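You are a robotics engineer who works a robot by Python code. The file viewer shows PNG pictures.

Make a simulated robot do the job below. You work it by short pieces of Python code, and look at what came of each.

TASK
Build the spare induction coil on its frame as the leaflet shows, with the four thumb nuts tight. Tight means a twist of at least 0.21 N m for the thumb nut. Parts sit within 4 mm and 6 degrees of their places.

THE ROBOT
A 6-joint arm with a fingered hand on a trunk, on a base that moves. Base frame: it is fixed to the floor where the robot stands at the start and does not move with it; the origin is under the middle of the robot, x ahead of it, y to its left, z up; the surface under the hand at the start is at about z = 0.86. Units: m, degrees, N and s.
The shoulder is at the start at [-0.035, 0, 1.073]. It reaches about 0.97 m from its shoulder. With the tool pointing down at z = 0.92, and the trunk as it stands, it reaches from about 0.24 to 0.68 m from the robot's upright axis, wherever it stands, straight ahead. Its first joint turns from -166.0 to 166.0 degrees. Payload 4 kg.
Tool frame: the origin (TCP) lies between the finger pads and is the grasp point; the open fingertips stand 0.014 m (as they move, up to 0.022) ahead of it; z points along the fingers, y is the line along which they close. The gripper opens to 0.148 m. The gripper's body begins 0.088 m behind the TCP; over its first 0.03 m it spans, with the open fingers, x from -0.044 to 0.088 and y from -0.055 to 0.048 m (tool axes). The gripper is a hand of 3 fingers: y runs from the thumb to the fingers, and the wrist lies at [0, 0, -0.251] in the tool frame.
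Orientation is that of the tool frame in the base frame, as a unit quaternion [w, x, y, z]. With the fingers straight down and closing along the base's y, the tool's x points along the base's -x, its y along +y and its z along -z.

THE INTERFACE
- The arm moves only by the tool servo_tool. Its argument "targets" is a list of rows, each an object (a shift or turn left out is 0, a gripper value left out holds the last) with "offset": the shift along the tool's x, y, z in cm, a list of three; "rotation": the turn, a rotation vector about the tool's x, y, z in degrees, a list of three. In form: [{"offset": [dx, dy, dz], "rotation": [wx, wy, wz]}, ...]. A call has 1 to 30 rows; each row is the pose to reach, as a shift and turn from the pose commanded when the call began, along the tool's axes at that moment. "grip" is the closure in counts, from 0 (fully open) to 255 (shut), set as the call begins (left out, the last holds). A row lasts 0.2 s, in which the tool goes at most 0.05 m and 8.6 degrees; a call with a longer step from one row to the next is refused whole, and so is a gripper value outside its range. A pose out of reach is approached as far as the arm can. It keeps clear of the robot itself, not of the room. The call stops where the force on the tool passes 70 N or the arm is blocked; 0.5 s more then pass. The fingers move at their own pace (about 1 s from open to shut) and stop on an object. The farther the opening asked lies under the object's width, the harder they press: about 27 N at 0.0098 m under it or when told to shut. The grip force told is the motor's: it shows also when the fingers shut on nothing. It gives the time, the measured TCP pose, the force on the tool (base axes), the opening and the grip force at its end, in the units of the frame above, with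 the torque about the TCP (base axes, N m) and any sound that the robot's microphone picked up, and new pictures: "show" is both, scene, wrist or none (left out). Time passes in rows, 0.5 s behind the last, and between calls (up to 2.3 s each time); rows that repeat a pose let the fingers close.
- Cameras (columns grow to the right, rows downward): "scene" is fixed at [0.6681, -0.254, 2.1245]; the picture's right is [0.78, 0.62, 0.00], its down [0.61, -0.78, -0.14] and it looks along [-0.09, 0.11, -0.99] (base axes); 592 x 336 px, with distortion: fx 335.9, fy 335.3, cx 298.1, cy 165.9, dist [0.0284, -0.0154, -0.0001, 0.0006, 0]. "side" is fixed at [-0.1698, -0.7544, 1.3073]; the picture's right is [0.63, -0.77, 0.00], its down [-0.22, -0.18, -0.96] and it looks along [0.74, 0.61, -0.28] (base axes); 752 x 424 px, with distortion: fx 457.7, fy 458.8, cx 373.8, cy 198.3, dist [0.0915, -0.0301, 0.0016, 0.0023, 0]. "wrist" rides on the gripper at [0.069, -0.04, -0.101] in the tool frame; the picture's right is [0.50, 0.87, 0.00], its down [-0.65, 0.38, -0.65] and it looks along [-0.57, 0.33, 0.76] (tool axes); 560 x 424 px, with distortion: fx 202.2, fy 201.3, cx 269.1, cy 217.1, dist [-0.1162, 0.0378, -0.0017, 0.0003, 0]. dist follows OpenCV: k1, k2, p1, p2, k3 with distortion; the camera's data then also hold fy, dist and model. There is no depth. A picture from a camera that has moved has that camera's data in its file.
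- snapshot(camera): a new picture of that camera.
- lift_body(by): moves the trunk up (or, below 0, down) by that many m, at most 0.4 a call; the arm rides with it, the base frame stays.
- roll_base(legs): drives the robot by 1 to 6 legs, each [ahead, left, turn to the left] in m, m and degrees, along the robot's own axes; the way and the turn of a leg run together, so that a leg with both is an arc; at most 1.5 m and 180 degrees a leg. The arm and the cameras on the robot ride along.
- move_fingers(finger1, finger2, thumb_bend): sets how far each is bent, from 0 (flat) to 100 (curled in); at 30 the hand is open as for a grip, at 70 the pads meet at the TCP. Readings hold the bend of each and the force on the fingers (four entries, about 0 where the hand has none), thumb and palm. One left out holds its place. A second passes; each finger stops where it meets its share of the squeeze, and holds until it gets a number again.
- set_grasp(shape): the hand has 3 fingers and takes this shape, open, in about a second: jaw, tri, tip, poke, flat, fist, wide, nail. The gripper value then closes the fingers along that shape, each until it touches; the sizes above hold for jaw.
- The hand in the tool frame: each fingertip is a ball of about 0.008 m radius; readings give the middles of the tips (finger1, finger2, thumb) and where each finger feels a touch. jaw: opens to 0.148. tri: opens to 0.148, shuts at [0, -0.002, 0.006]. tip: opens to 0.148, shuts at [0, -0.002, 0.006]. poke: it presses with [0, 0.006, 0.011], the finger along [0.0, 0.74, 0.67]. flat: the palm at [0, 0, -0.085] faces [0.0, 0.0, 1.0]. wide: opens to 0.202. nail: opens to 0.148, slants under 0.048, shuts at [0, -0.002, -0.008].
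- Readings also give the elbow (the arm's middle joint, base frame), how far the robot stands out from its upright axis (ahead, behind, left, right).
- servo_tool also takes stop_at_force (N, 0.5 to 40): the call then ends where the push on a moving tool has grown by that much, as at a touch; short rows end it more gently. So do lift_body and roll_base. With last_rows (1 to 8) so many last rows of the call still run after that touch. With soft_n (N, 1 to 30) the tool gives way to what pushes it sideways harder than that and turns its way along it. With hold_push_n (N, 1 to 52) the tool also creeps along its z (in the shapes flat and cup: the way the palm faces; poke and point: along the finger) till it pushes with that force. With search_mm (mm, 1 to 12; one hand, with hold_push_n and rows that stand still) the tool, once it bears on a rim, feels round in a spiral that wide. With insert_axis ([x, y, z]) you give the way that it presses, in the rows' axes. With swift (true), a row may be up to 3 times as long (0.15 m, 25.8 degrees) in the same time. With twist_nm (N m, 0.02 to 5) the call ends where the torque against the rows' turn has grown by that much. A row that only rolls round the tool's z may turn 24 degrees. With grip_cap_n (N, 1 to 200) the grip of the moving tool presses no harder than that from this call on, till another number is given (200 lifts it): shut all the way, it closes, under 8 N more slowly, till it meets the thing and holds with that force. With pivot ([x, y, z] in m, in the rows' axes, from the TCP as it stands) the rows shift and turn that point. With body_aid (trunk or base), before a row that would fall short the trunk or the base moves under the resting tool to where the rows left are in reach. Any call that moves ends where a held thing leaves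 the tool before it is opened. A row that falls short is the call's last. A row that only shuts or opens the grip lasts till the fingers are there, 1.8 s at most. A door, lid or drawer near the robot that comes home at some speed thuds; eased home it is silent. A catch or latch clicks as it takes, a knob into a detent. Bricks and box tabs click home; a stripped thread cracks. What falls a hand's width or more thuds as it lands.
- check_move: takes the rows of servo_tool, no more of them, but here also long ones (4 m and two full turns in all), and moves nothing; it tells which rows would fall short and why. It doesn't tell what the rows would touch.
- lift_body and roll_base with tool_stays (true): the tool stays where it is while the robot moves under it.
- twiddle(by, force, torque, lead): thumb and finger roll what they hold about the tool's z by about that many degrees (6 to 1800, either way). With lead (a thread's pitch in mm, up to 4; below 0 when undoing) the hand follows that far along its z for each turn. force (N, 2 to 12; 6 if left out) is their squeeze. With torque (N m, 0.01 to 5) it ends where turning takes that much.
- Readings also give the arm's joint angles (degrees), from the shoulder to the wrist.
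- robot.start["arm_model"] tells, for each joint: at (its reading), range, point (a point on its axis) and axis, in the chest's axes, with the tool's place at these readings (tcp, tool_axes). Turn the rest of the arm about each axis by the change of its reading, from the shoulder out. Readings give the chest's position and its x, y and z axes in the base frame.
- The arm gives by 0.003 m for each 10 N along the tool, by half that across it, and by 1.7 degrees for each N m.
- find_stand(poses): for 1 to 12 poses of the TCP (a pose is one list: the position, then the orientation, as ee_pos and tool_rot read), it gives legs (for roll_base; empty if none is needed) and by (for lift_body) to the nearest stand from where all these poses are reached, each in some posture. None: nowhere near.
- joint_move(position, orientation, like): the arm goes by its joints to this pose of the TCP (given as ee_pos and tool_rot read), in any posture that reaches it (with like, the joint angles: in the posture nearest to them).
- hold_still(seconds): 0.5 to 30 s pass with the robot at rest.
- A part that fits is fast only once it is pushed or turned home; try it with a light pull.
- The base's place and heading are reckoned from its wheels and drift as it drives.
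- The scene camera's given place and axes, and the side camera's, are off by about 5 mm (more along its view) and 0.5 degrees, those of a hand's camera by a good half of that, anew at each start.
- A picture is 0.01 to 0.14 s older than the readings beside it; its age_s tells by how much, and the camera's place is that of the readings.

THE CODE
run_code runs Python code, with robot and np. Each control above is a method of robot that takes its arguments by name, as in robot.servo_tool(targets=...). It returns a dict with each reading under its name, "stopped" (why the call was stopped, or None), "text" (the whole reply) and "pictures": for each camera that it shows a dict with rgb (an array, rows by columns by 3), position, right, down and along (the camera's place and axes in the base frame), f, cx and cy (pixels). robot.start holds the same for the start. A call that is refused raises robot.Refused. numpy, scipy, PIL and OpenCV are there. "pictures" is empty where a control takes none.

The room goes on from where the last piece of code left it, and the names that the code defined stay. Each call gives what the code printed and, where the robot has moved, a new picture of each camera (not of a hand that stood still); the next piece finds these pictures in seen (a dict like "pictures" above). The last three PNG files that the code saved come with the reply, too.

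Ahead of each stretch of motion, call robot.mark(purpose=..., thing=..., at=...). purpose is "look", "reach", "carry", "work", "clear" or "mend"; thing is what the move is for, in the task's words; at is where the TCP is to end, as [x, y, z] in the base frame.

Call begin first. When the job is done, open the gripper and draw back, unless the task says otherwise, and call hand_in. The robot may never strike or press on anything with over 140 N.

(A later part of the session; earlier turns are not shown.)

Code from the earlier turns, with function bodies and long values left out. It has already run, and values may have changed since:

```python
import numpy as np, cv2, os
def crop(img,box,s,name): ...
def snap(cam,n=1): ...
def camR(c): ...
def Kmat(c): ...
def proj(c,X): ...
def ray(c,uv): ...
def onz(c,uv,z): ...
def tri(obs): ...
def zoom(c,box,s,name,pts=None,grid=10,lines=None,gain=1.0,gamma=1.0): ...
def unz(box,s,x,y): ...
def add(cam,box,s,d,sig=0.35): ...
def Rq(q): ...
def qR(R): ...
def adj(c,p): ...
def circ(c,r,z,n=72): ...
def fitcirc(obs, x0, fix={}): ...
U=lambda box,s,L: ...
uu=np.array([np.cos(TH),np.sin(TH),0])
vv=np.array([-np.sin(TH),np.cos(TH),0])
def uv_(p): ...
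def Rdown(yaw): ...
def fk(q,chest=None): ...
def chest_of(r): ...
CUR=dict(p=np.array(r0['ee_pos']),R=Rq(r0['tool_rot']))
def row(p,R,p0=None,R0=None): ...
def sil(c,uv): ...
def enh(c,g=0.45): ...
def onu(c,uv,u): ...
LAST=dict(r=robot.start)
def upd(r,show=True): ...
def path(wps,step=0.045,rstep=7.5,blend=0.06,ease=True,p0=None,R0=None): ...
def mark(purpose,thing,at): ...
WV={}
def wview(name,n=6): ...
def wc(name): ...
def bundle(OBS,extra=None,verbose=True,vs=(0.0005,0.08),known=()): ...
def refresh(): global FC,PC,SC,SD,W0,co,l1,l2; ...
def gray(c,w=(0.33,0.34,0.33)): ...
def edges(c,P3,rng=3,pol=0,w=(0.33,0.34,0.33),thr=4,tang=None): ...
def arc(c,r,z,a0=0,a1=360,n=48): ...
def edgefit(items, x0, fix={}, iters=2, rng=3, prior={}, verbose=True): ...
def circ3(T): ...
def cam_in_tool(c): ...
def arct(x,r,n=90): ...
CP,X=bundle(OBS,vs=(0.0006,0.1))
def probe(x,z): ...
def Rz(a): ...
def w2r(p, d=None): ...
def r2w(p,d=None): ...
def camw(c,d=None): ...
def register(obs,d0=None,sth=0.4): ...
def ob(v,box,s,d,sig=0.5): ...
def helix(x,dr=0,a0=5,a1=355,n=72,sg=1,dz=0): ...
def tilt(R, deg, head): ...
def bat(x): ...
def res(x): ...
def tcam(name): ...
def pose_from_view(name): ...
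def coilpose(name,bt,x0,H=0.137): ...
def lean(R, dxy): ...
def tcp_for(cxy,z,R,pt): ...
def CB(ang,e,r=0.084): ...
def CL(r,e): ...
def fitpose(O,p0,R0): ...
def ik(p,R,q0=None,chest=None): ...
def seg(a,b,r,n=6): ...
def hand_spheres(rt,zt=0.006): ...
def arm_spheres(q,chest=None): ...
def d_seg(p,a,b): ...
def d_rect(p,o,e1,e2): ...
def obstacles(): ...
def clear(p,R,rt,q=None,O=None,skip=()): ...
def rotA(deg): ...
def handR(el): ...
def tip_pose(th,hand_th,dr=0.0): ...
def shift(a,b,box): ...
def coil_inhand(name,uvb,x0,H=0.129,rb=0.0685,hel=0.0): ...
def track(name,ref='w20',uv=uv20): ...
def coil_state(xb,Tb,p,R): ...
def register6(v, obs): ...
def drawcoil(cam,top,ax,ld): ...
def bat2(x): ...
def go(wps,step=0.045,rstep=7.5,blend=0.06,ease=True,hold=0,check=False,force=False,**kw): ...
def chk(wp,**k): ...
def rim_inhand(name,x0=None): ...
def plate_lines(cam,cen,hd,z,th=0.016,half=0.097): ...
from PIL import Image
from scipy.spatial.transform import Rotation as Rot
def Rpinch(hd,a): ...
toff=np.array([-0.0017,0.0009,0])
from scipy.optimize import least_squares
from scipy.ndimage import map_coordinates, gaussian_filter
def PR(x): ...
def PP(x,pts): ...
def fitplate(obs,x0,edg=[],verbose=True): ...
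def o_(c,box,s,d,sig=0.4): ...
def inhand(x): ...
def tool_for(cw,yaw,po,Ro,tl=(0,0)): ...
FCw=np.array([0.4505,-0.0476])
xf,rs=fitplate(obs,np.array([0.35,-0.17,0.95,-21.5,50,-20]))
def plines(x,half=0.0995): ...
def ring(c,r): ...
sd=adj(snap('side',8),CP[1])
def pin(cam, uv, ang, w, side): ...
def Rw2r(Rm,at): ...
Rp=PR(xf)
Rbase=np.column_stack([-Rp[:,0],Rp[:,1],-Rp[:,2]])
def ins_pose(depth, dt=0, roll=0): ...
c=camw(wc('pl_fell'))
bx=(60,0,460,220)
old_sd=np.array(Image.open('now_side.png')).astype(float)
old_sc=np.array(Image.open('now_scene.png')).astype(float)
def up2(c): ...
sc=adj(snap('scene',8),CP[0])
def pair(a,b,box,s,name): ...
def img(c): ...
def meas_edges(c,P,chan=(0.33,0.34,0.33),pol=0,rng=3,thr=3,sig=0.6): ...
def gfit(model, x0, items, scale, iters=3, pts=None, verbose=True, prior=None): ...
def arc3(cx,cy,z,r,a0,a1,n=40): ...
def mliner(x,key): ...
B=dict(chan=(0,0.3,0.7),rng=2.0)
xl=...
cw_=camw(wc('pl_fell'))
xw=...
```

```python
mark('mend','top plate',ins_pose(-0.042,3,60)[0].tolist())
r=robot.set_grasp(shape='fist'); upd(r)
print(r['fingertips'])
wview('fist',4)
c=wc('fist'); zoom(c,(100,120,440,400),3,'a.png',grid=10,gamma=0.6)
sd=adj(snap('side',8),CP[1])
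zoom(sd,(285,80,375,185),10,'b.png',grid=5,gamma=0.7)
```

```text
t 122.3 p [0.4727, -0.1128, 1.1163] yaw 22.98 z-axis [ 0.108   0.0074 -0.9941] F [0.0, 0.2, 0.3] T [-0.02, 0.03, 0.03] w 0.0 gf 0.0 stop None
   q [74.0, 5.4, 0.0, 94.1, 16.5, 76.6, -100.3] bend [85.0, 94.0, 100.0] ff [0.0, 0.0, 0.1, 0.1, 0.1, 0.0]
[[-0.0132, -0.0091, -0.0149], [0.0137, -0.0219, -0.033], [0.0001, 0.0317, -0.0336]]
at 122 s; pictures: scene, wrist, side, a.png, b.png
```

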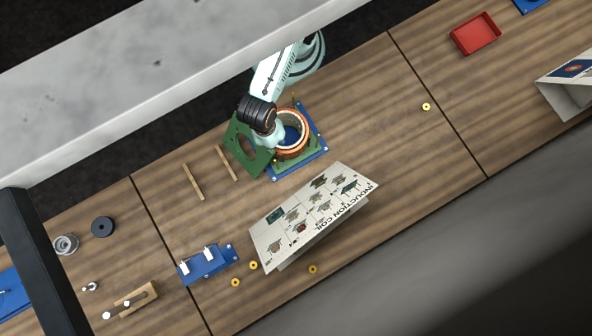

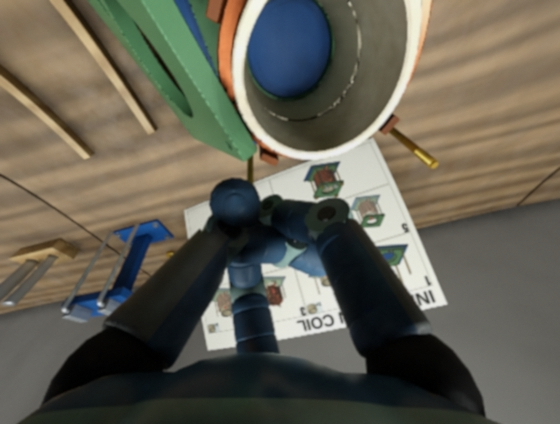

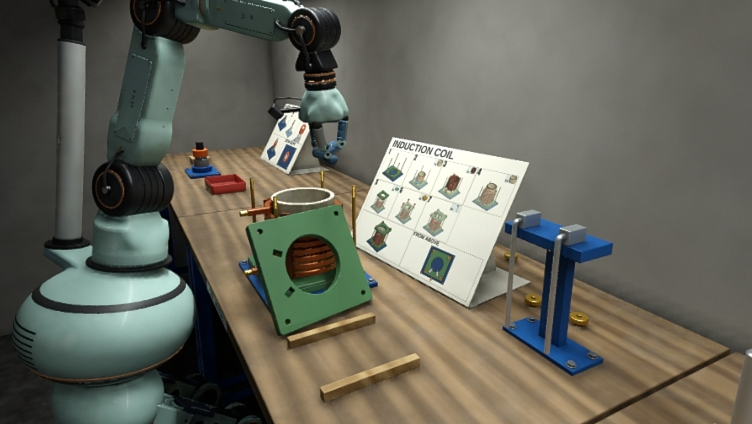

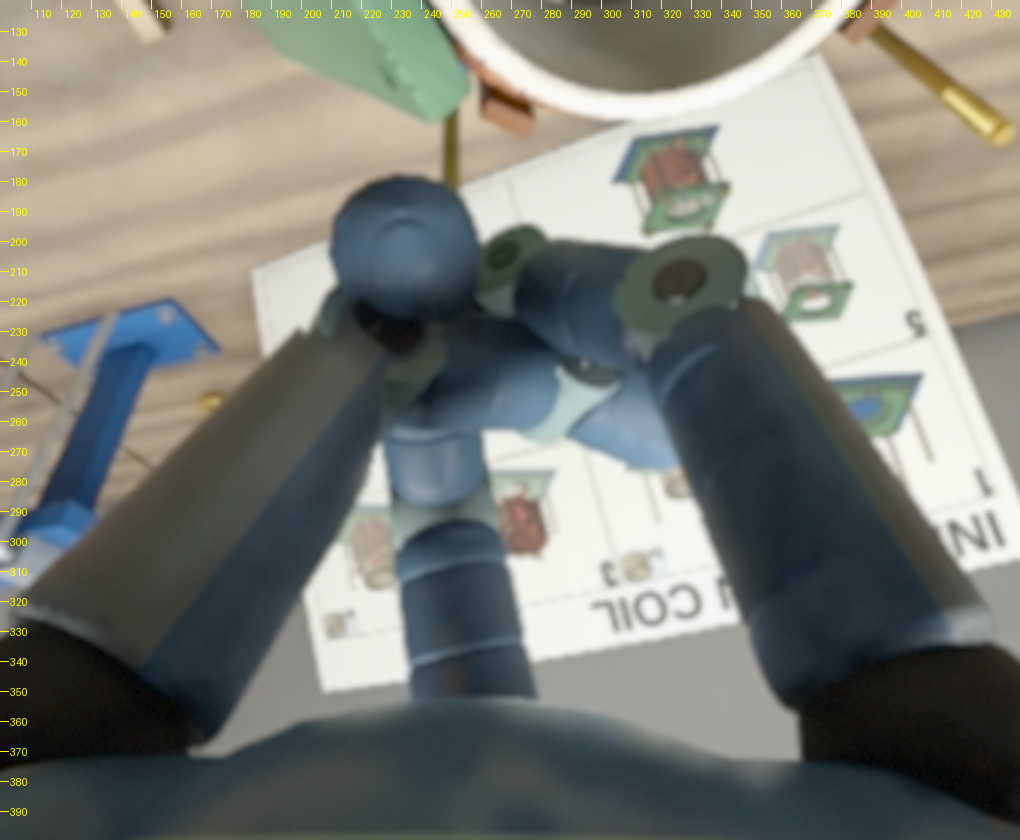

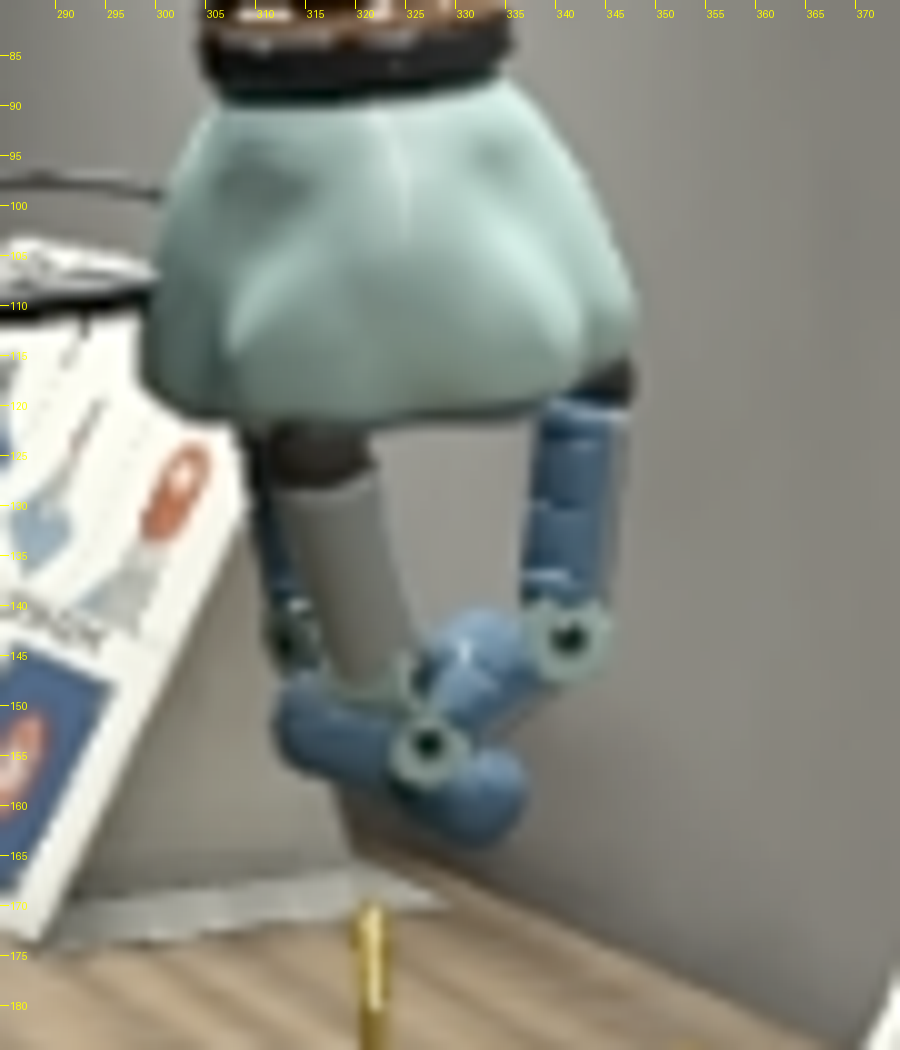

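```python
from scipy.spatial.transform import Slerp
def slerp(Ra,Rb,t): return Slerp([0,1],Rot.from_matrix([Ra,Rb]))(t).as_matrix()
FIST=[((0,0,-0.03),0.041),((0,0,-0.06),0.045),((0,0,-0.1),0.052),((0,0,-0.14),0.045),((0.08,-0.046,-0.115),0.022)]
def plate_dist(p,R,x,S=FIST):
    best=1
    for c_,r_ in S:
        P=PR(x).T@(r2w(p+R@np.array(c_))-x[:3])
        dz=max(P[2]-0,-0.016-P[2],0); dxy=np.linalg.norm(np.maximum(np.abs(P[:2])-0.0995,0)); rr=np.linalg.norm(P[:2])
        if rr<0.056: dxy=0.056-rr
        best=min(best,np.hypot(dz,dxy)-r_)
    return best
p2,R2=ins_pose(0.040,15,60)
p1=np.array([0.405,-0.225,1.085]); R1=slerp(CUR['R'],R2,0.55)
wp=[(p1,R1),(p2,R2)]
P=path(wp,step=0.04,blend=0.06)
for p,R in P: print(np.round(p,3),round(plate_dist(p,R,xf),3),np.round(ik(p,R)[0]))
```

```text
[ 0.462 -0.13   1.112] 0.062 [  76.   10.    0.   90.   17.   80. -102.]
[ 0.444 -0.16   1.103] 0.06 [  80.   18.    0.   81.   18.   88. -104.]
[ 0.425 -0.19   1.093] 0.07 [  82.   28.    0.   70.   19.   97. -105.]
[ 0.407 -0.207  1.075] 0.075 [  84.   36.    0.   61.   19.  105. -106.]
[ 0.39  -0.207  1.044] 0.064 [  85.   42.    0.   59.   20.  108. -107.]
[ 0.377 -0.195  1.012] 0.04 [  86.   44.    0.   62.   19.  109. -108.]
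[ 0.367 -0.184  0.986] 0.025 [  86.   47.    0.   64.   19.  109. -109.]
[ 0.362 -0.179  0.975] 0.022 [  87.   48.    0.   65.   19.  109. -110.]
at 122 s; pictures: none, as the robot has not moved
```

```python
r=go(wp,step=0.04,blend=0.06,hold=1)
print(p2)
wview('pre_ins',4)
sd=adj(snap('side',6),CP[1])
c=camw(wc('pre_ins'))
zoom(c,(0,0,560,424),2,'a.png',grid=40,lines=[proj(c,l) for l in plines(xf)],gamma=0.8)
```

```text
t 124.6 p [0.362, -0.1788, 0.9765] yaw 11.32 z-axis [ 0.1349  0.6669 -0.7328] F [0.1, -0.8, 0.1] T [0.02, -0.02, -0.01] w 0.0 gf 0.2 stop None
   q [86.6, 48.0, 0.0, 64.3, 18.9, 109.7, -109.5] bend [85.0, 95.0, 100.0] ff [0.0, 0.0, 0.0, 0.1, 0.0, 0.0]
   >> joints allow a turn about the tool's z of: [280.0, -60.0]
[ 0.3624 -0.1791  0.9752]
at 125 s; pictures: scene, wrist, side, a.png
```

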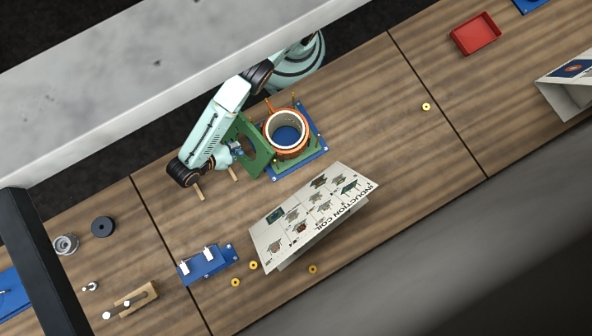

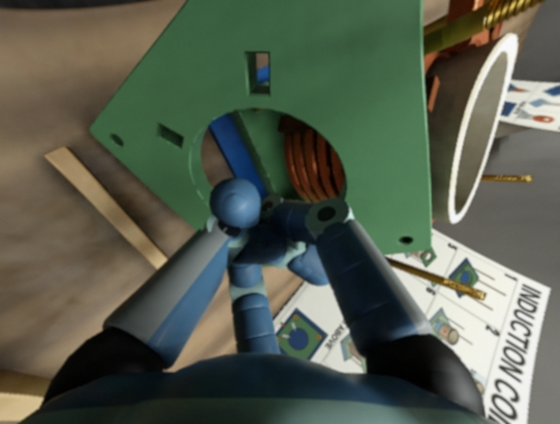

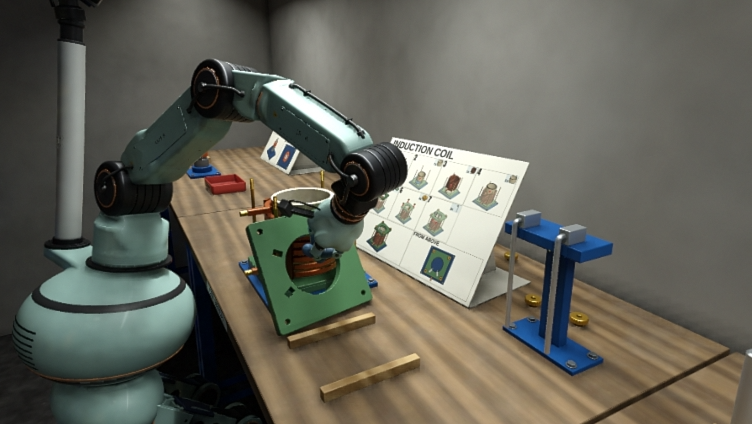

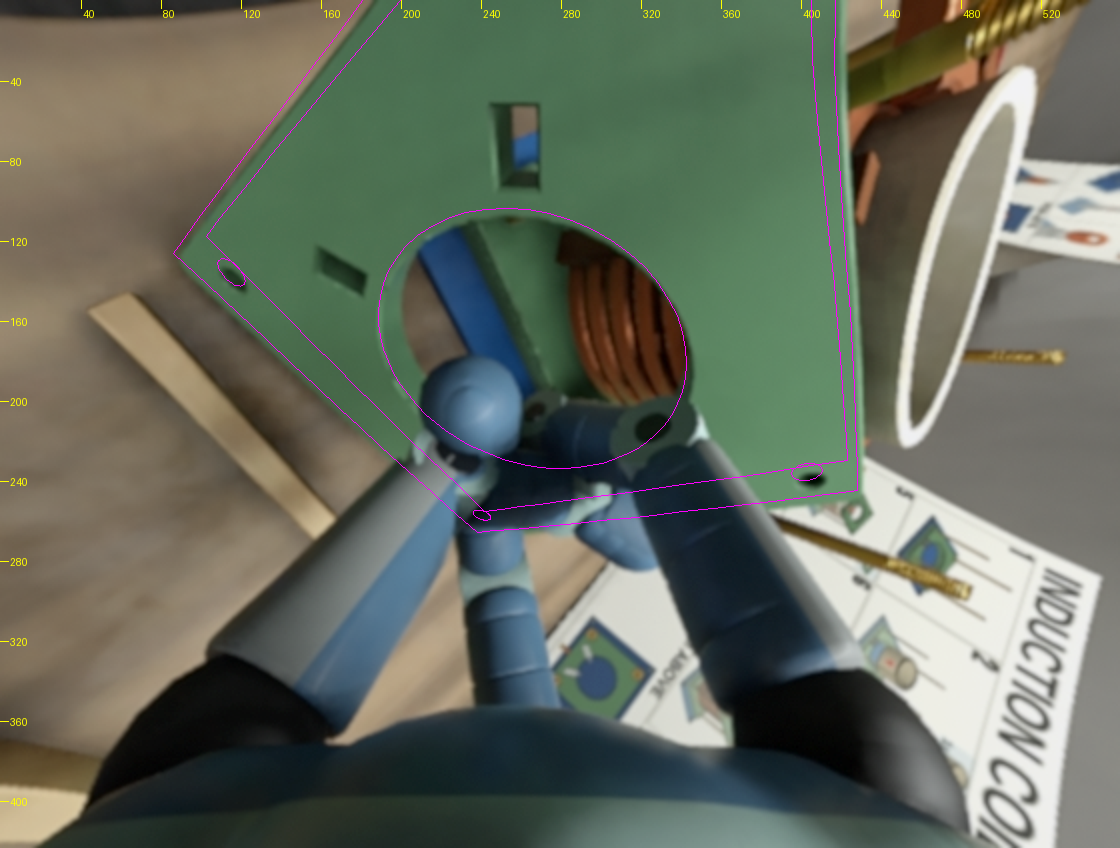

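```python
def mplate(x,key):
    H=0.0995
    if key[0]=='bore':
        a=np.radians(np.linspace(key[1],key[2],40)); P=np.column_stack([0.056*np.cos(a),0.056*np.sin(a),0*a+(key[3] if len(key)>3 else 0)])
    else:
        s=np.linspace(key[1],key[2],25); z=0*s+(key[3] if len(key)>3 else 0)
        P={'F':np.column_stack([-H+0*s,s,z]),'K':np.column_stack([H+0*s,s,z]),'L':np.column_stack([s,H+0*s,z]),'R':np.column_stack([s,-H+0*s,z])}[key[0]]
    return PP(x,P)
c=camw(wc('pre_ins'))
bx=(0,0,560,424)
ob1=o_(c,bx,2,dict(hA=(234,279),hC=(811,479),sA=(341,271),sB=(517,146)),0.7)
def ptsres(obs):
    return lambda x: np.concatenate([(proj(c_,PP(x,[pt]))[0]-uv)/sg for c_,pt,uv,sg in obs])
x1,_=fitplate(ob1,xf)
G=dict(chan=(-0.8,1,-0.2),rng=3)
x2,M=gfit(mplate,x1,[(c,('bore',60,200),G,0.7),(c,('F',-0.09,0.0),G,0.7),(c,('L',-0.03,0.09),G,0.7),(c,('R',-0.09,-0.02),G,0.7)],[.001,.001,.001,.3,.3,.3],pts=ptsres(ob1),prior={3:(xf[3],0.2),4:(xf[4],0.2),5:(xf[5],0.2)})
print(x2-xf, PR(xf).T@(x2[:3]-xf[:3]))
print(WV['pre_ins'].keys() if isinstance(WV['pre_ins'],dict) else type(WV['pre_ins']))
print(pose_from_view('pre_ins') if True else '')
zoom(c,(0,0,560,424),2,'a.png',grid=40,lines=[proj(c,l) for l in plines(x2)],gamma=0.8)
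```

```text
pose [  0.3661  -0.1728   0.9553 -11.4304  56.7708 -11.5665] sd [0.0002 0.0004 0.0006 0.5764 1.3192 1.2252] rms 0.22 tilt 57.94 toward -101.5
x [  0.3662  -0.1737   0.9565 -11.5062  56.6785 -11.7126] n [34, 25, 25, 25] med|r| 0.29 sd [0.0001 0.0002 0.0001 0.1239 0.1045 0.2015]
[ 0.0019 -0.0025  0.0028 -0.0052 -0.0007 -0.2136] [0.0023 0.0013 0.0032]
dict_keys(['position', 'right', 'down', 'along', 'f', 'cx', 'cy', 'fy', 'dist', 'model', 'age_s', 'rgb', 'f64', 'ee', 'R'])
(array([ 0.3628, -0.1809,  0.9767]), array([[-0.363 ,  0.9219,  0.1356],
       [ 0.7214,  0.1859,  0.6671],
       [ 0.5897,  0.34  , -0.7325]]))
at 125 s; pictures: a.png
```

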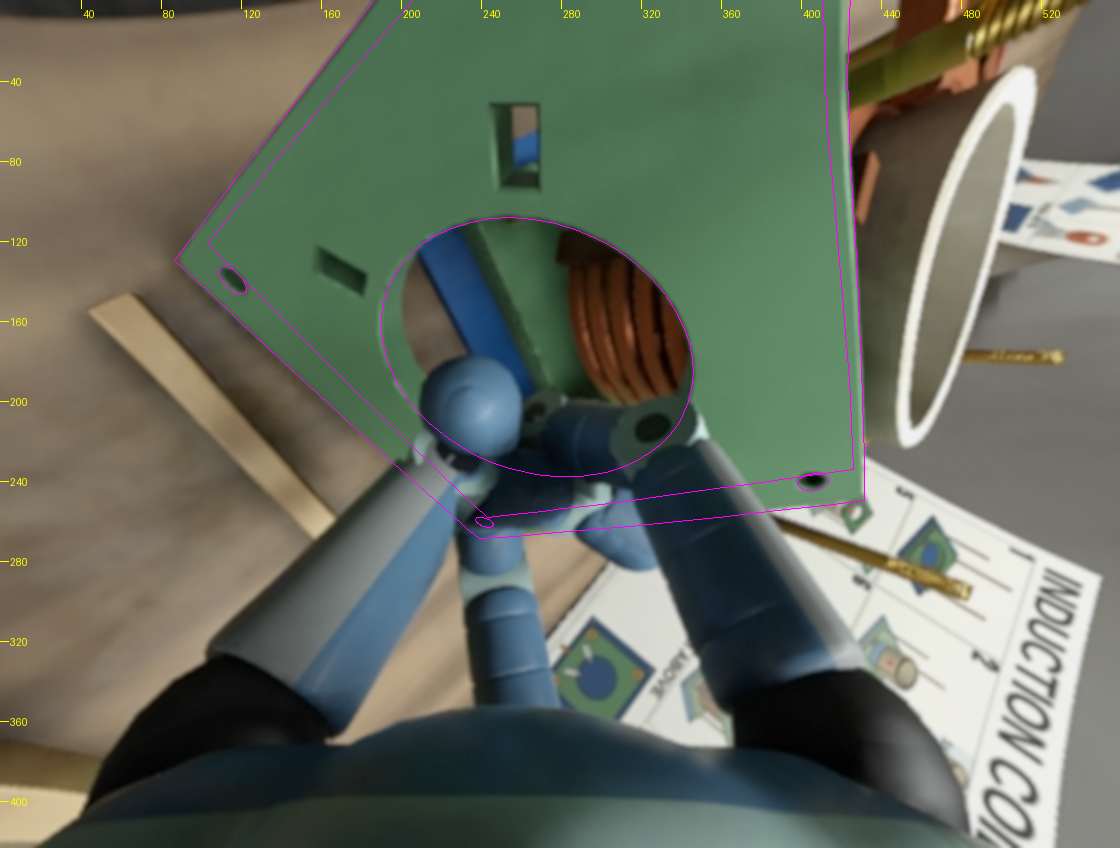

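```python
cu=PP(xf,[[0.0023,0.0013,-0.015]])[0]
def ins_pose(depth,dt=0,roll=60):
    R=Rot.from_rotvec(-np.radians(dt)*Rp[:,0]).as_matrix()@Rbase@Rot.from_euler('z',roll,degrees=True).as_matrix()
    Rr=Rw2r(R,cu)
    return w2r(cu.copy())-Rr@(np.array([0,0,depth])-toff),Rr
wp=[ins_pose(0.010,10),ins_pose(-0.018,5),ins_pose(-0.043,1.5)]
for p,R in wp: print(np.round(p,4),np.round(ik(p,R)[0]))
mark('mend','top plate',wp[-1][0].tolist())
r=go(wp,step=0.012,blend=0.01,stop_at_force=4)
wview('ins',4)
```

```text
[ 0.3715 -0.1624  0.9528] [  85.   50.    0.   67.   20.  110. -110.]
[ 0.3759 -0.141   0.9351] [  85.   51.    0.   71.   21.  110. -111.]
[ 0.3802 -0.1199  0.9221] [  84.   51.    0.   75.   22.  109. -111.]
t 128.5 p [0.3804, -0.1206, 0.9224] yaw 6.44 z-axis [ 0.1667  0.814  -0.5565] F [0.0, -0.6, -0.6] T [0.0, -0.02, 0.02] w 0.0 gf 0.1 stop None
   q [83.9, 51.5, 0.0, 74.8, 21.8, 108.9, -111.8] bend [85.0, 95.0, 100.0] ff [0.0, 0.0, 0.1, 0.1, 0.1, 0.0]
   >> joints allow a turn about the tool's z of: [280.0, -60.0]
at 129 s; pictures: scene, wrist, side
```

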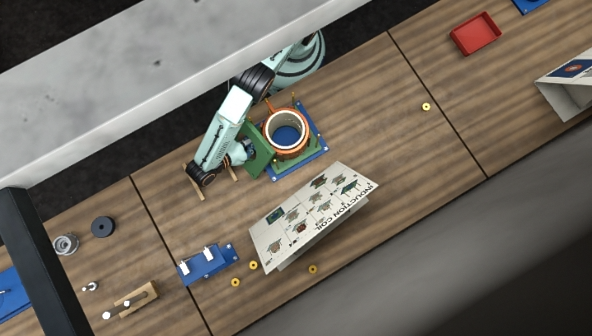

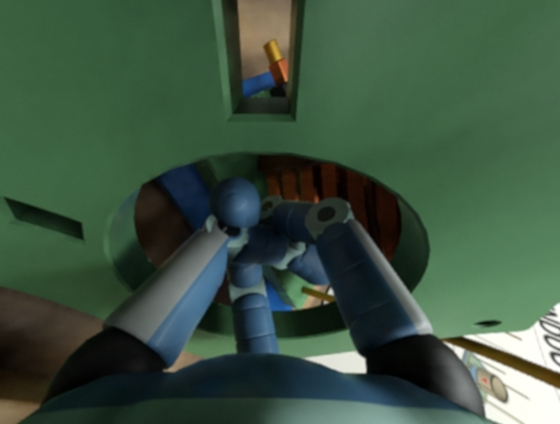

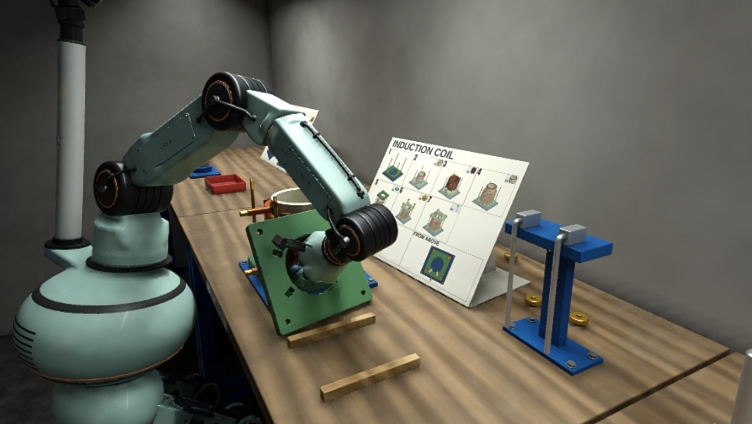

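```python
r=robot.move_fingers(finger1=68,finger2=68,thumb_bend=68); upd(r)
print(r['fingertips'])
```

```text
t 129.8 p [0.3804, -0.1207, 0.9224] yaw 6.42 z-axis [ 0.1682  0.8132 -0.5571] F [0.8, -0.2, -0.7] T [0.01, 0.02, 0.05] w 0.0001 gf 0.1 stop None
   q [83.9, 51.5, 0.0, 74.8, 21.7, 108.9, -111.8] bend [68.0, 69.0, 77.0] ff [0.0, 0.1, 0.0, 0.2, 0.0, 0.1]
   >> mean force: [0.04, 0.05, -0.04]
[[0.0111, 0.0054, 0.0064], [-0.0114, 0.0022, 0.0047], [-0.0003, 0.0029, -0.0038]]
at 130 s; pictures: scene, wrist, side
```

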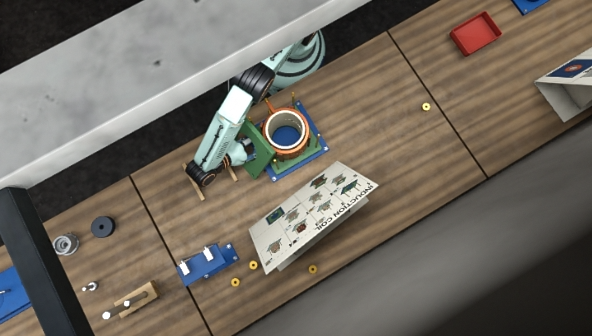

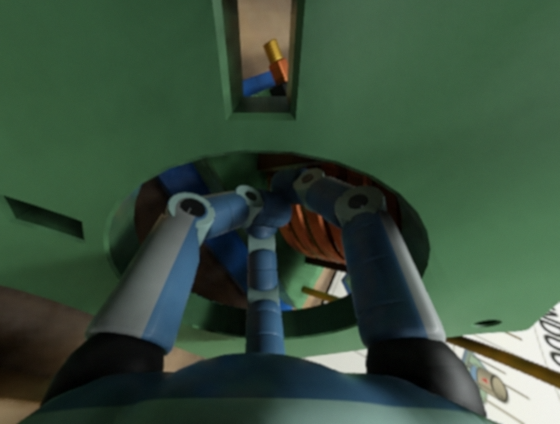

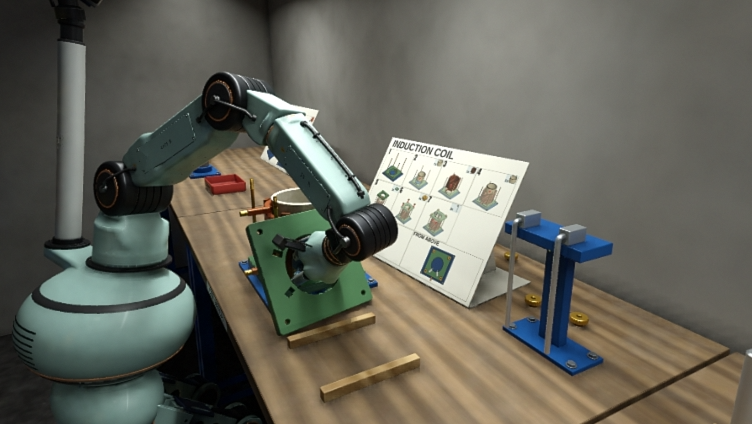

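```python
r=robot.move_fingers(finger1=63,finger2=63,thumb_bend=63); upd(r)
print(r['fingertips'])
```

```text
t 130.9 p [0.3806, -0.1209, 0.9221] yaw 6.21 z-axis [ 0.1704  0.8138 -0.5556] F [2.1, -1.2, 0.1] T [0.2, -0.02, 0.08] w 0.013 gf 44.4 stop None
   q [83.9, 51.5, 0.0, 74.8, 21.8, 108.9, -111.8] bend [69.0, 69.0, 65.0] ff [27.7, 21.1, 0.1, 0.1, 39.9, 0.0]
   >> mean force: [1.32, 0.19, 0.39]
   >> touch: [[0.0476, 0.0277, -0.0435], [-0.0467, 0.0277, -0.0426], [0.0012, -0.0575, -0.0422]]
[[0.0122, 0.0046, 0.0038], [-0.0111, 0.0074, 0.0031], [-0.0003, -0.0211, 0.0078]]
at 131 s; pictures: scene, wrist, side
```

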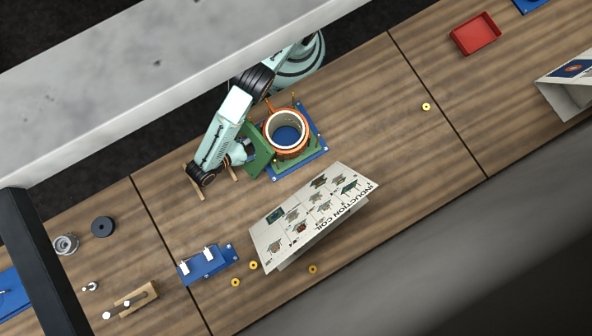

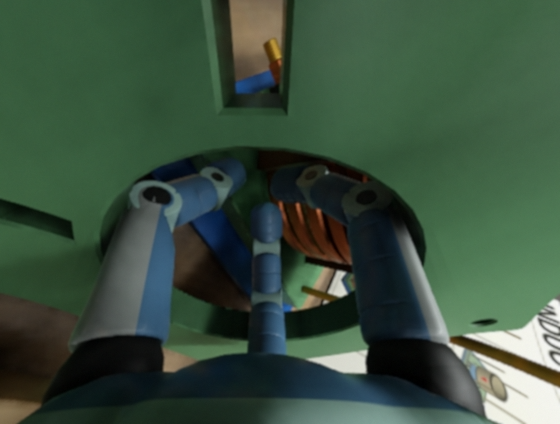

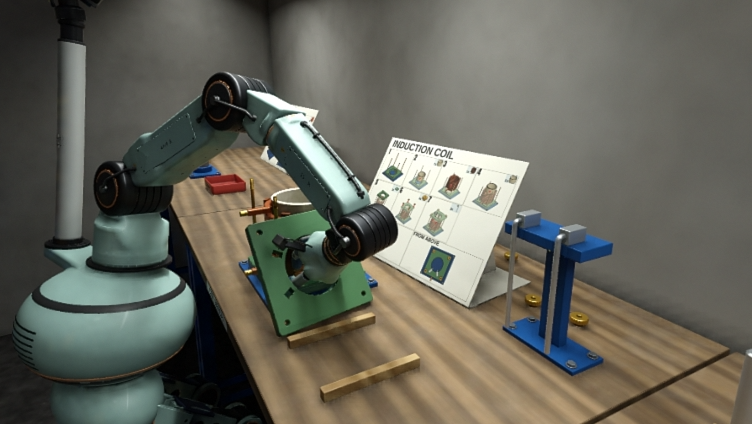

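```python
wview('ins2',6)
def cam_tool_fit(name,x0,prior=None,verbose=True):
    c=camw(wc(name))
    return c
sd=adj(snap('side',6),CP[1]); sc=adj(snap('scene',6),CP[0])
zoom(sd,(225,165,395,355),6,'a.png',grid=10,lines=[proj(sd,l) for l in plines(xf)])
c=camw(wc('ins2'))
zoom(c,(0,0,560,424),2,'c.png',grid=40,lines=[proj(c,l) for l in plines(x2)],gamma=0.7)
```

```text
at 131 s; pictures: a.png, c.png
```

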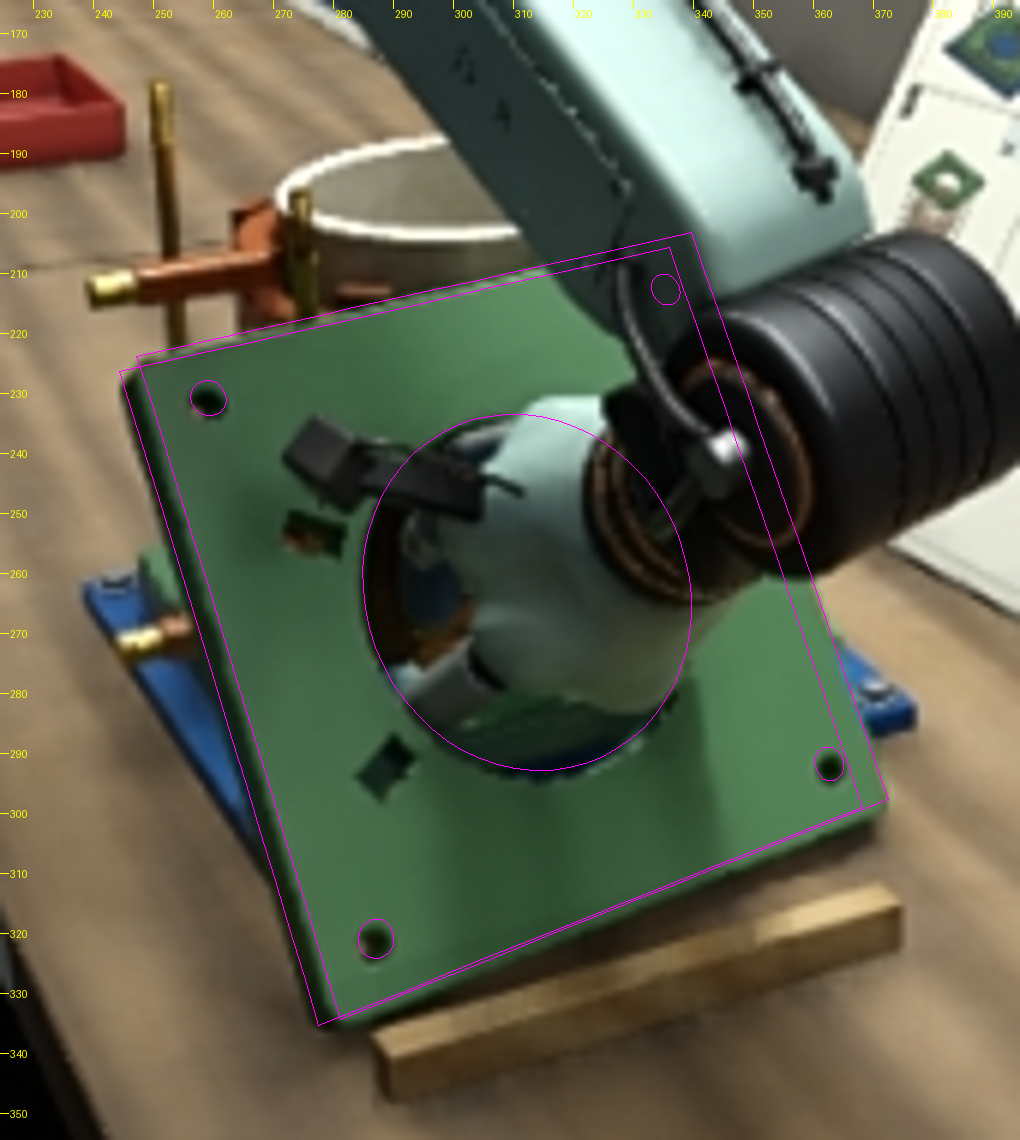

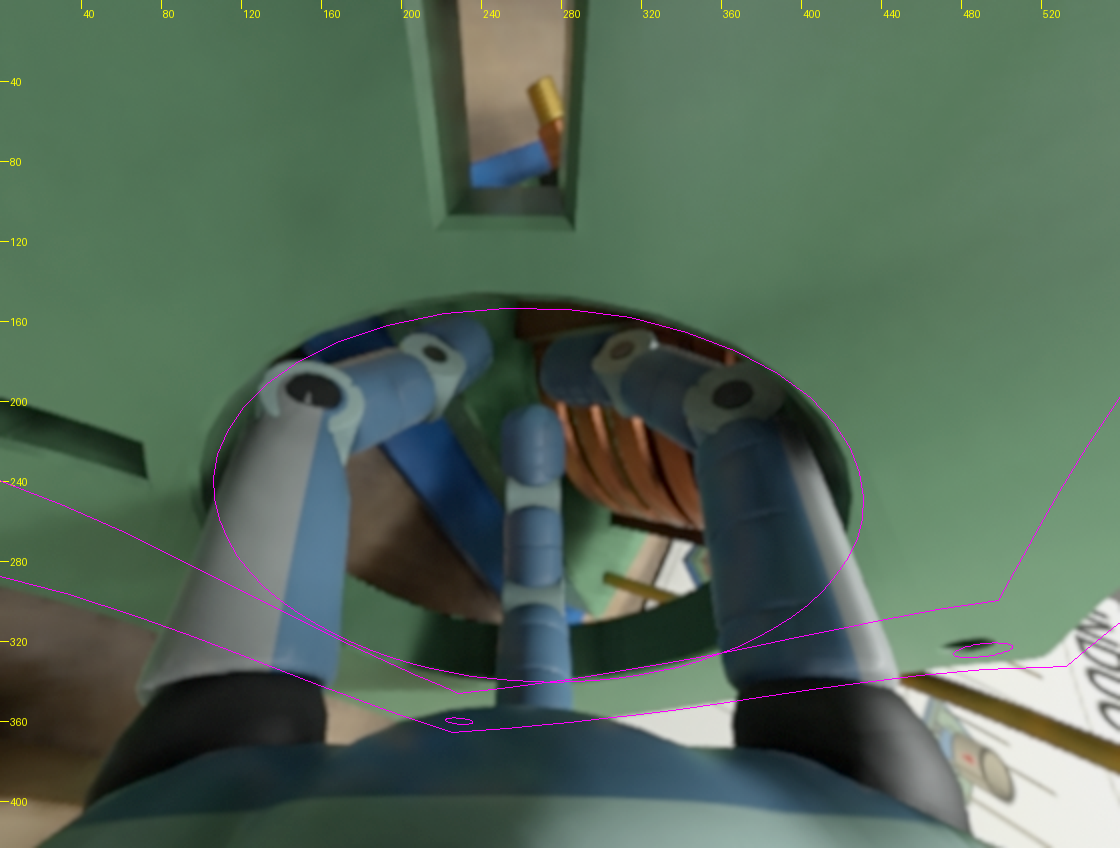

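```python
xg=xf.copy(); xg[:3]+=np.array([-0.0005,-0.001,0])
po,Ro=inhand(xg); print(po,Ro)
def pl_pose(u,v,z,inc,hd):
    Rm=Rot.from_euler('z',hd,degrees=True).as_matrix()@Rot.from_euler('x',inc,degrees=True).as_matrix()
    cw=u*np.array([*uu[:2],0])+v*np.array([*vv[:2],0])+[0,0,z]
    R=Rw2r(Rm,cw)@Ro.T
    return w2r(cw)-R@po,R
g=np.linspace(-0.0995,0.0995,21)
PLP=np.array([[a,b,z] for a in g for b in g for z in (0,-0.016) if np.hypot(a,b)>0.056])
a_=np.radians([30,150,-90])
FIN=np.array([[r_*np.cos(a),r_*np.sin(a),z_] for a in a_ for r_,z_ in ((0.048,-0.039),(0.04,-0.024),(0.033,-0.009),(0.02,0.007),(0.012,0.005))])
def stack_clear(p,R):
    out=[]
    for pts,rad in (((PLP@Ro.T+po),0),(FIN,0.009)):
        W=np.array([r2w(p+R@q_) for q_ in pts])
        d=[W[:,2].min()-0.861]
        for k in ('At','Bt','Ct','Dt'):
            d.append(np.hypot(np.maximum(np.linalg.norm(W[:,:2]-X[k][:2],axis=1)-0.004,0),np.maximum(W[:,2]-1.0738,0)).min())
        rr=np.linalg.norm(W[:,:2]-FCw-[0.002,0.002],axis=1)
        d.append(np.hypot(np.maximum(rr-0.081,0),np.maximum(W[:,2]-1.029,0)).min())
        d.append(np.hypot(np.maximum(rr-0.066,0),np.maximum(W[:,2]-1.0423,0)).min())
        out.append(np.round(np.array(d)-rad,3))
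    return out
K1=[pl_pose(0.403,-0.044,0.970,54,-12)]
K2=[pl_pose(0.405,-0.078,1.00,42,-14),pl_pose(0.415,-0.09,1.065,20,-18),pl_pose(0.43,-0.07,1.135,2,-21.5),pl_pose(0.4364,0.02,1.145,0,-21.5),pl_pose(0.4364,0.121,1.145,0,-21.5),pl_pose(0.4364,0.121,1.105,0,-21.5)]
for p,R in [(CUR['p'],CUR['R'])]+path(K1+K2,step=0.025,rstep=6,blend=0.03):
    a,b=stack_clear(p,R); print(np.round(p,3),a,b,np.round(ik(p,R)[0]))
```

```text
[ 0.0016 -0.0044 -0.0582] [[-0.5037  0.8635 -0.026 ]
 [ 0.8639  0.5036 -0.0103]
 [ 0.0042 -0.0276 -0.9996]]
[ 0.381 -0.121  0.922] [-0.     0.004  0.165  0.147  0.024  0.     0.009] [0.04  0.019 0.157 0.193 0.077 0.005 0.02 ] [  84.   51.    0.   75.   22.  109. -112.]
[ 0.378 -0.132  0.93 ] [0.011 0.01  0.172 0.154 0.024 0.007 0.017] [0.047 0.028 0.168 0.201 0.083 0.014 0.029] [  84.   51.    0.   73.   22.  109. -111.]
[ 0.373 -0.15   0.94 ] [0.029 0.019 0.182 0.165 0.025 0.021 0.028] [0.058 0.039 0.185 0.215 0.092 0.03  0.045] [  85.   50.    0.   71.   21.  108. -110.]
[ 0.368 -0.169  0.951] [0.05  0.028 0.191 0.175 0.026 0.033 0.039] [0.069 0.053 0.204 0.229 0.103 0.047 0.062] [  86.   48.    0.   69.   21.  105. -109.]
[ 0.366 -0.184  0.965] [0.073 0.032 0.196 0.181 0.026 0.043 0.048] [0.083 0.065 0.218 0.24  0.112 0.059 0.074] [  87.   45.    0.   69.   20.  102. -108.]
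[ 0.365 -0.193  0.977] [0.096 0.031 0.195 0.182 0.025 0.048 0.051] [0.096 0.072 0.225 0.244 0.117 0.064 0.079] [  87.   42.    0.   71.   19.   98. -107.]
[ 0.366 -0.202  0.991] [0.121 0.029 0.194 0.182 0.023 0.055 0.056] [0.11  0.079 0.231 0.247 0.116 0.069 0.084] [  87.   38.    0.   73.   18.   94. -105.]
[ 0.367 -0.209  1.006] [0.147 0.028 0.191 0.182 0.021 0.061 0.059] [0.126 0.081 0.232 0.246 0.114 0.072 0.085] [  87.   35.    0.   75.   17.   90. -104.]
[ 0.37  -0.215  1.025] [0.177 0.029 0.188 0.18  0.025 0.069 0.065] [0.145 0.084 0.232 0.243 0.109 0.075 0.087] [  86.   31.    0.   77.   16.   86. -102.]
[ 0.374 -0.217  1.046] [0.209 0.035 0.183 0.178 0.033 0.079 0.072] [0.168 0.086 0.23  0.237 0.103 0.078 0.088] [ 85.  26.   0.  79.  14.  82. -99.]
[ 0.38  -0.215  1.065] [0.238 0.041 0.174 0.172 0.041 0.086 0.077] [0.187 0.089 0.225 0.229 0.097 0.08  0.087] [ 84.  22.   0.  82.  12.  77. -96.]
[ 0.39  -0.202  1.078] [0.256 0.049 0.158 0.158 0.049 0.094 0.081] [0.201 0.086 0.212 0.212 0.087 0.074 0.077] [ 82.  18.   0.  86.  11.  75. -93.]
[ 0.401 -0.18   1.082] [0.261 0.051 0.136 0.136 0.051 0.096 0.083] [0.205 0.077 0.191 0.19  0.075 0.057 0.06 ] [ 80.  14.   0.  90.  11.  74. -92.]
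[ 0.411 -0.158  1.084] [0.265 0.053 0.114 0.114 0.053 0.098 0.085] [0.207 0.069 0.171 0.168 0.065 0.044 0.043] [ 79.  11.   0.  94.  10.  73. -90.]
[ 0.421 -0.135  1.086] [0.267 0.055 0.093 0.093 0.055 0.099 0.086] [0.209 0.056 0.152 0.147 0.05  0.041 0.03 ] [ 77.   7.   0.  97.  10.  72. -88.]
[ 0.431 -0.112  1.087] [0.268 0.055 0.075 0.075 0.055 0.1   0.087] [0.209 0.05  0.133 0.128 0.042 0.041 0.028] [ 75.   4.   0. 101.  10.  71. -86.]
[ 0.44  -0.089  1.087] [0.268 0.055 0.061 0.061 0.055 0.1   0.087] [0.209 0.052 0.117 0.111 0.045 0.041 0.028] [ 72.   1.   0. 104.  10.  71. -84.]
[ 0.449 -0.066  1.086] [0.268 0.055 0.055 0.055 0.055 0.1   0.086] [0.209 0.063 0.101 0.095 0.057 0.041 0.028] [ 70.  -2.   0. 107.   9.  70. -81.]
[ 0.456 -0.047  1.075] [0.256 0.043 0.043 0.043 0.043 0.088 0.075] [0.198 0.071 0.088 0.08  0.067 0.03  0.016] [ 68.  -4.   0. 111.   9.  68. -79.]
[ 0.457 -0.045  1.055] [0.237 0.024 0.024 0.024 0.024 0.069 0.055] [ 0.178  0.064  0.082  0.075  0.06   0.01  -0.003] [ 67.  -3.   0. 113.  10.  65. -79.]
[ 0.457 -0.045  1.047] [0.228 0.015 0.015 0.015 0.015 0.06  0.047] [ 0.169  0.062  0.081  0.073  0.058  0.001 -0.009] [ 67.  -2.   0. 114.  10.  63. -79.]
at 131 s; pictures: none, as the robot has not moved
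```

```python
mark('mend','top plate',K1[0][0].tolist())
r=go(K1,step=0.008,rstep=2,hold=2)
print(LAST['r']['fingertips'])
wview('ins3',6)
```

```text
t 132.4 p [0.374, -0.1404, 0.9349] yaw 7.52 z-axis [ 0.1658  0.7782 -0.6057] F [0.2, 0.5, -10.3] T [0.38, -0.12, -0.01] w 0.0102 gf 43.1 stop None
   q [84.9, 50.9, 0.0, 71.3, 21.1, 109.6, -110.9] bend [70.0, 68.0, 64.0] ff [32.4, 19.1, 0.0, 0.1, 34.1, 0.0]
   >> mean force: [-0.12, -0.04, -9.45]
   >> touch: [[0.0468, 0.0287, -0.042], [-0.047, 0.0295, -0.0437], [0.0019, -0.0597, -0.0432]]
   >> joints allow a turn about the tool's z of: [280.0, -60.0]
[[0.009, 0.0047, 0.0031], [-0.0101, 0.0088, 0.0044], [0.0006, -0.0194, 0.0063]]
at 132 s; pictures: scene, wrist, side
```

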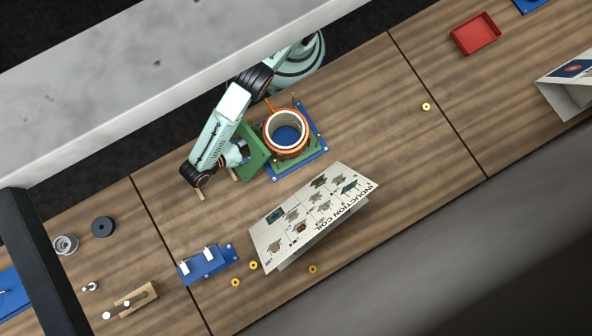

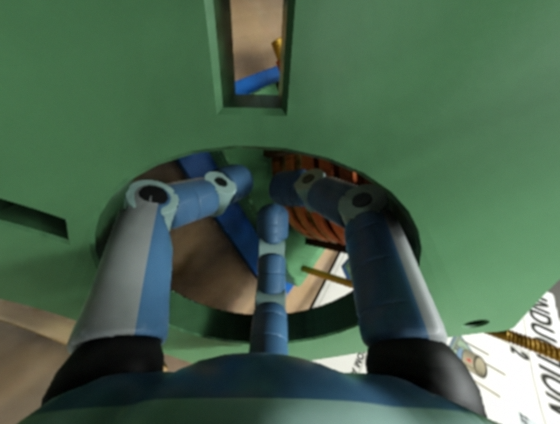

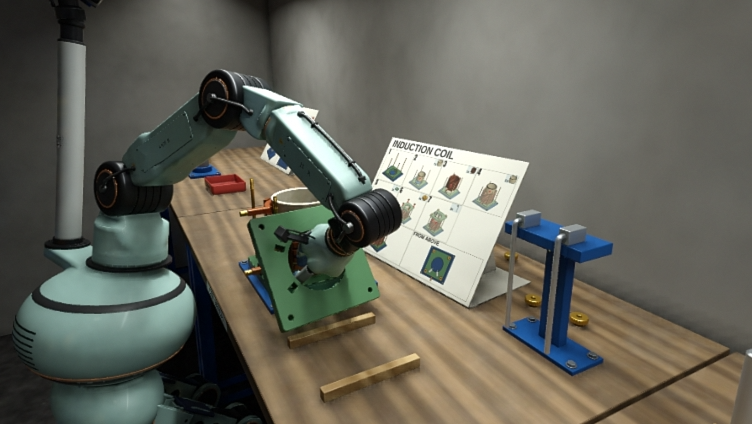

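```python
mark('carry','top plate',pl_pose(0.4364,0.121,1.0583,0,-21.5)[0].tolist())
r=go(K2[:2]+[pl_pose(0.43,-0.07,1.135,0,-21.5)],step=0.022,rstep=5,blend=0.03,hold=1)
print(LAST['r']['fingertips'])
wview('ins4',6)
sd=adj(snap('side',6),CP[1]); sc=adj(snap('scene',6),CP[0])
def cur_plate():
    o=r2w(CUR['p']+CUR['R']@po); Rm=np.column_stack([r2w(CUR['p']+CUR['R']@(po+Ro[:,i]))-o for i in range(3)])
    yaw=np.degrees(np.arctan2(Rm[1,0],Rm[0,0])); rv=Rot.from_matrix(Rm@Rot.from_euler('z',-yaw,degrees=True).as_matrix()).as_rotvec()
    return np.array([*o,yaw+np.degrees(rv[2]),*np.degrees(rv[:2])])
xe=cur_plate(); print(xe)
b=proj(sd,np.array([xe[:3]]))[0]; bs=(int(b[0])-95,int(b[1])-60,int(b[0])+95,int(b[1])+50); print(bs)
zoom(sd,bs,7,'a.png',grid=10,lines=[proj(sd,l) for l in plines(xe)])
b=proj(sc,np.array([xe[:3]]))[0]; bc=(int(b[0])-50,int(b[1])-50,int(b[0])+50,int(b[1])+50); print(bc)
zoom(sc,bc,10,'b.png',grid=10,lines=[proj(sc,l) for l in plines(xe)])
```

```text
t 135.3 p [0.3816, -0.2189, 1.0785] yaw 8.67 z-axis [-0.0133 -0.0308 -0.9994] F [-0.7, 0.9, -9.6] T [-0.01, -0.05, -0.02] w 0.0103 gf 42.1 stop None
   q [82.8, 19.3, 0.0, 83.4, 9.7, 74.5, -93.5] bend [70.0, 68.0, 64.0] ff [27.3, 20.3, 0.0, 0.0, 35.5, 0.0]
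   >> touch: [[0.0463, 0.0277, -0.0429], [-0.0474, 0.0292, -0.0446], [0.0016, -0.0593, -0.0434]]
   >> joints allow a turn about the tool's z of: [260.0, -70.0]
[[0.009, 0.0047, 0.0031], [-0.0098, 0.0104, 0.0026], [0.0006, -0.0194, 0.0063]]
[  0.3755  -0.2207   1.1367 -21.4998  -0.2036   0.4033]
(239, 109, 429, 219)
(177, 99, 277, 199)
at 135 s; pictures: scene, wrist, side, a.png, b.png
```

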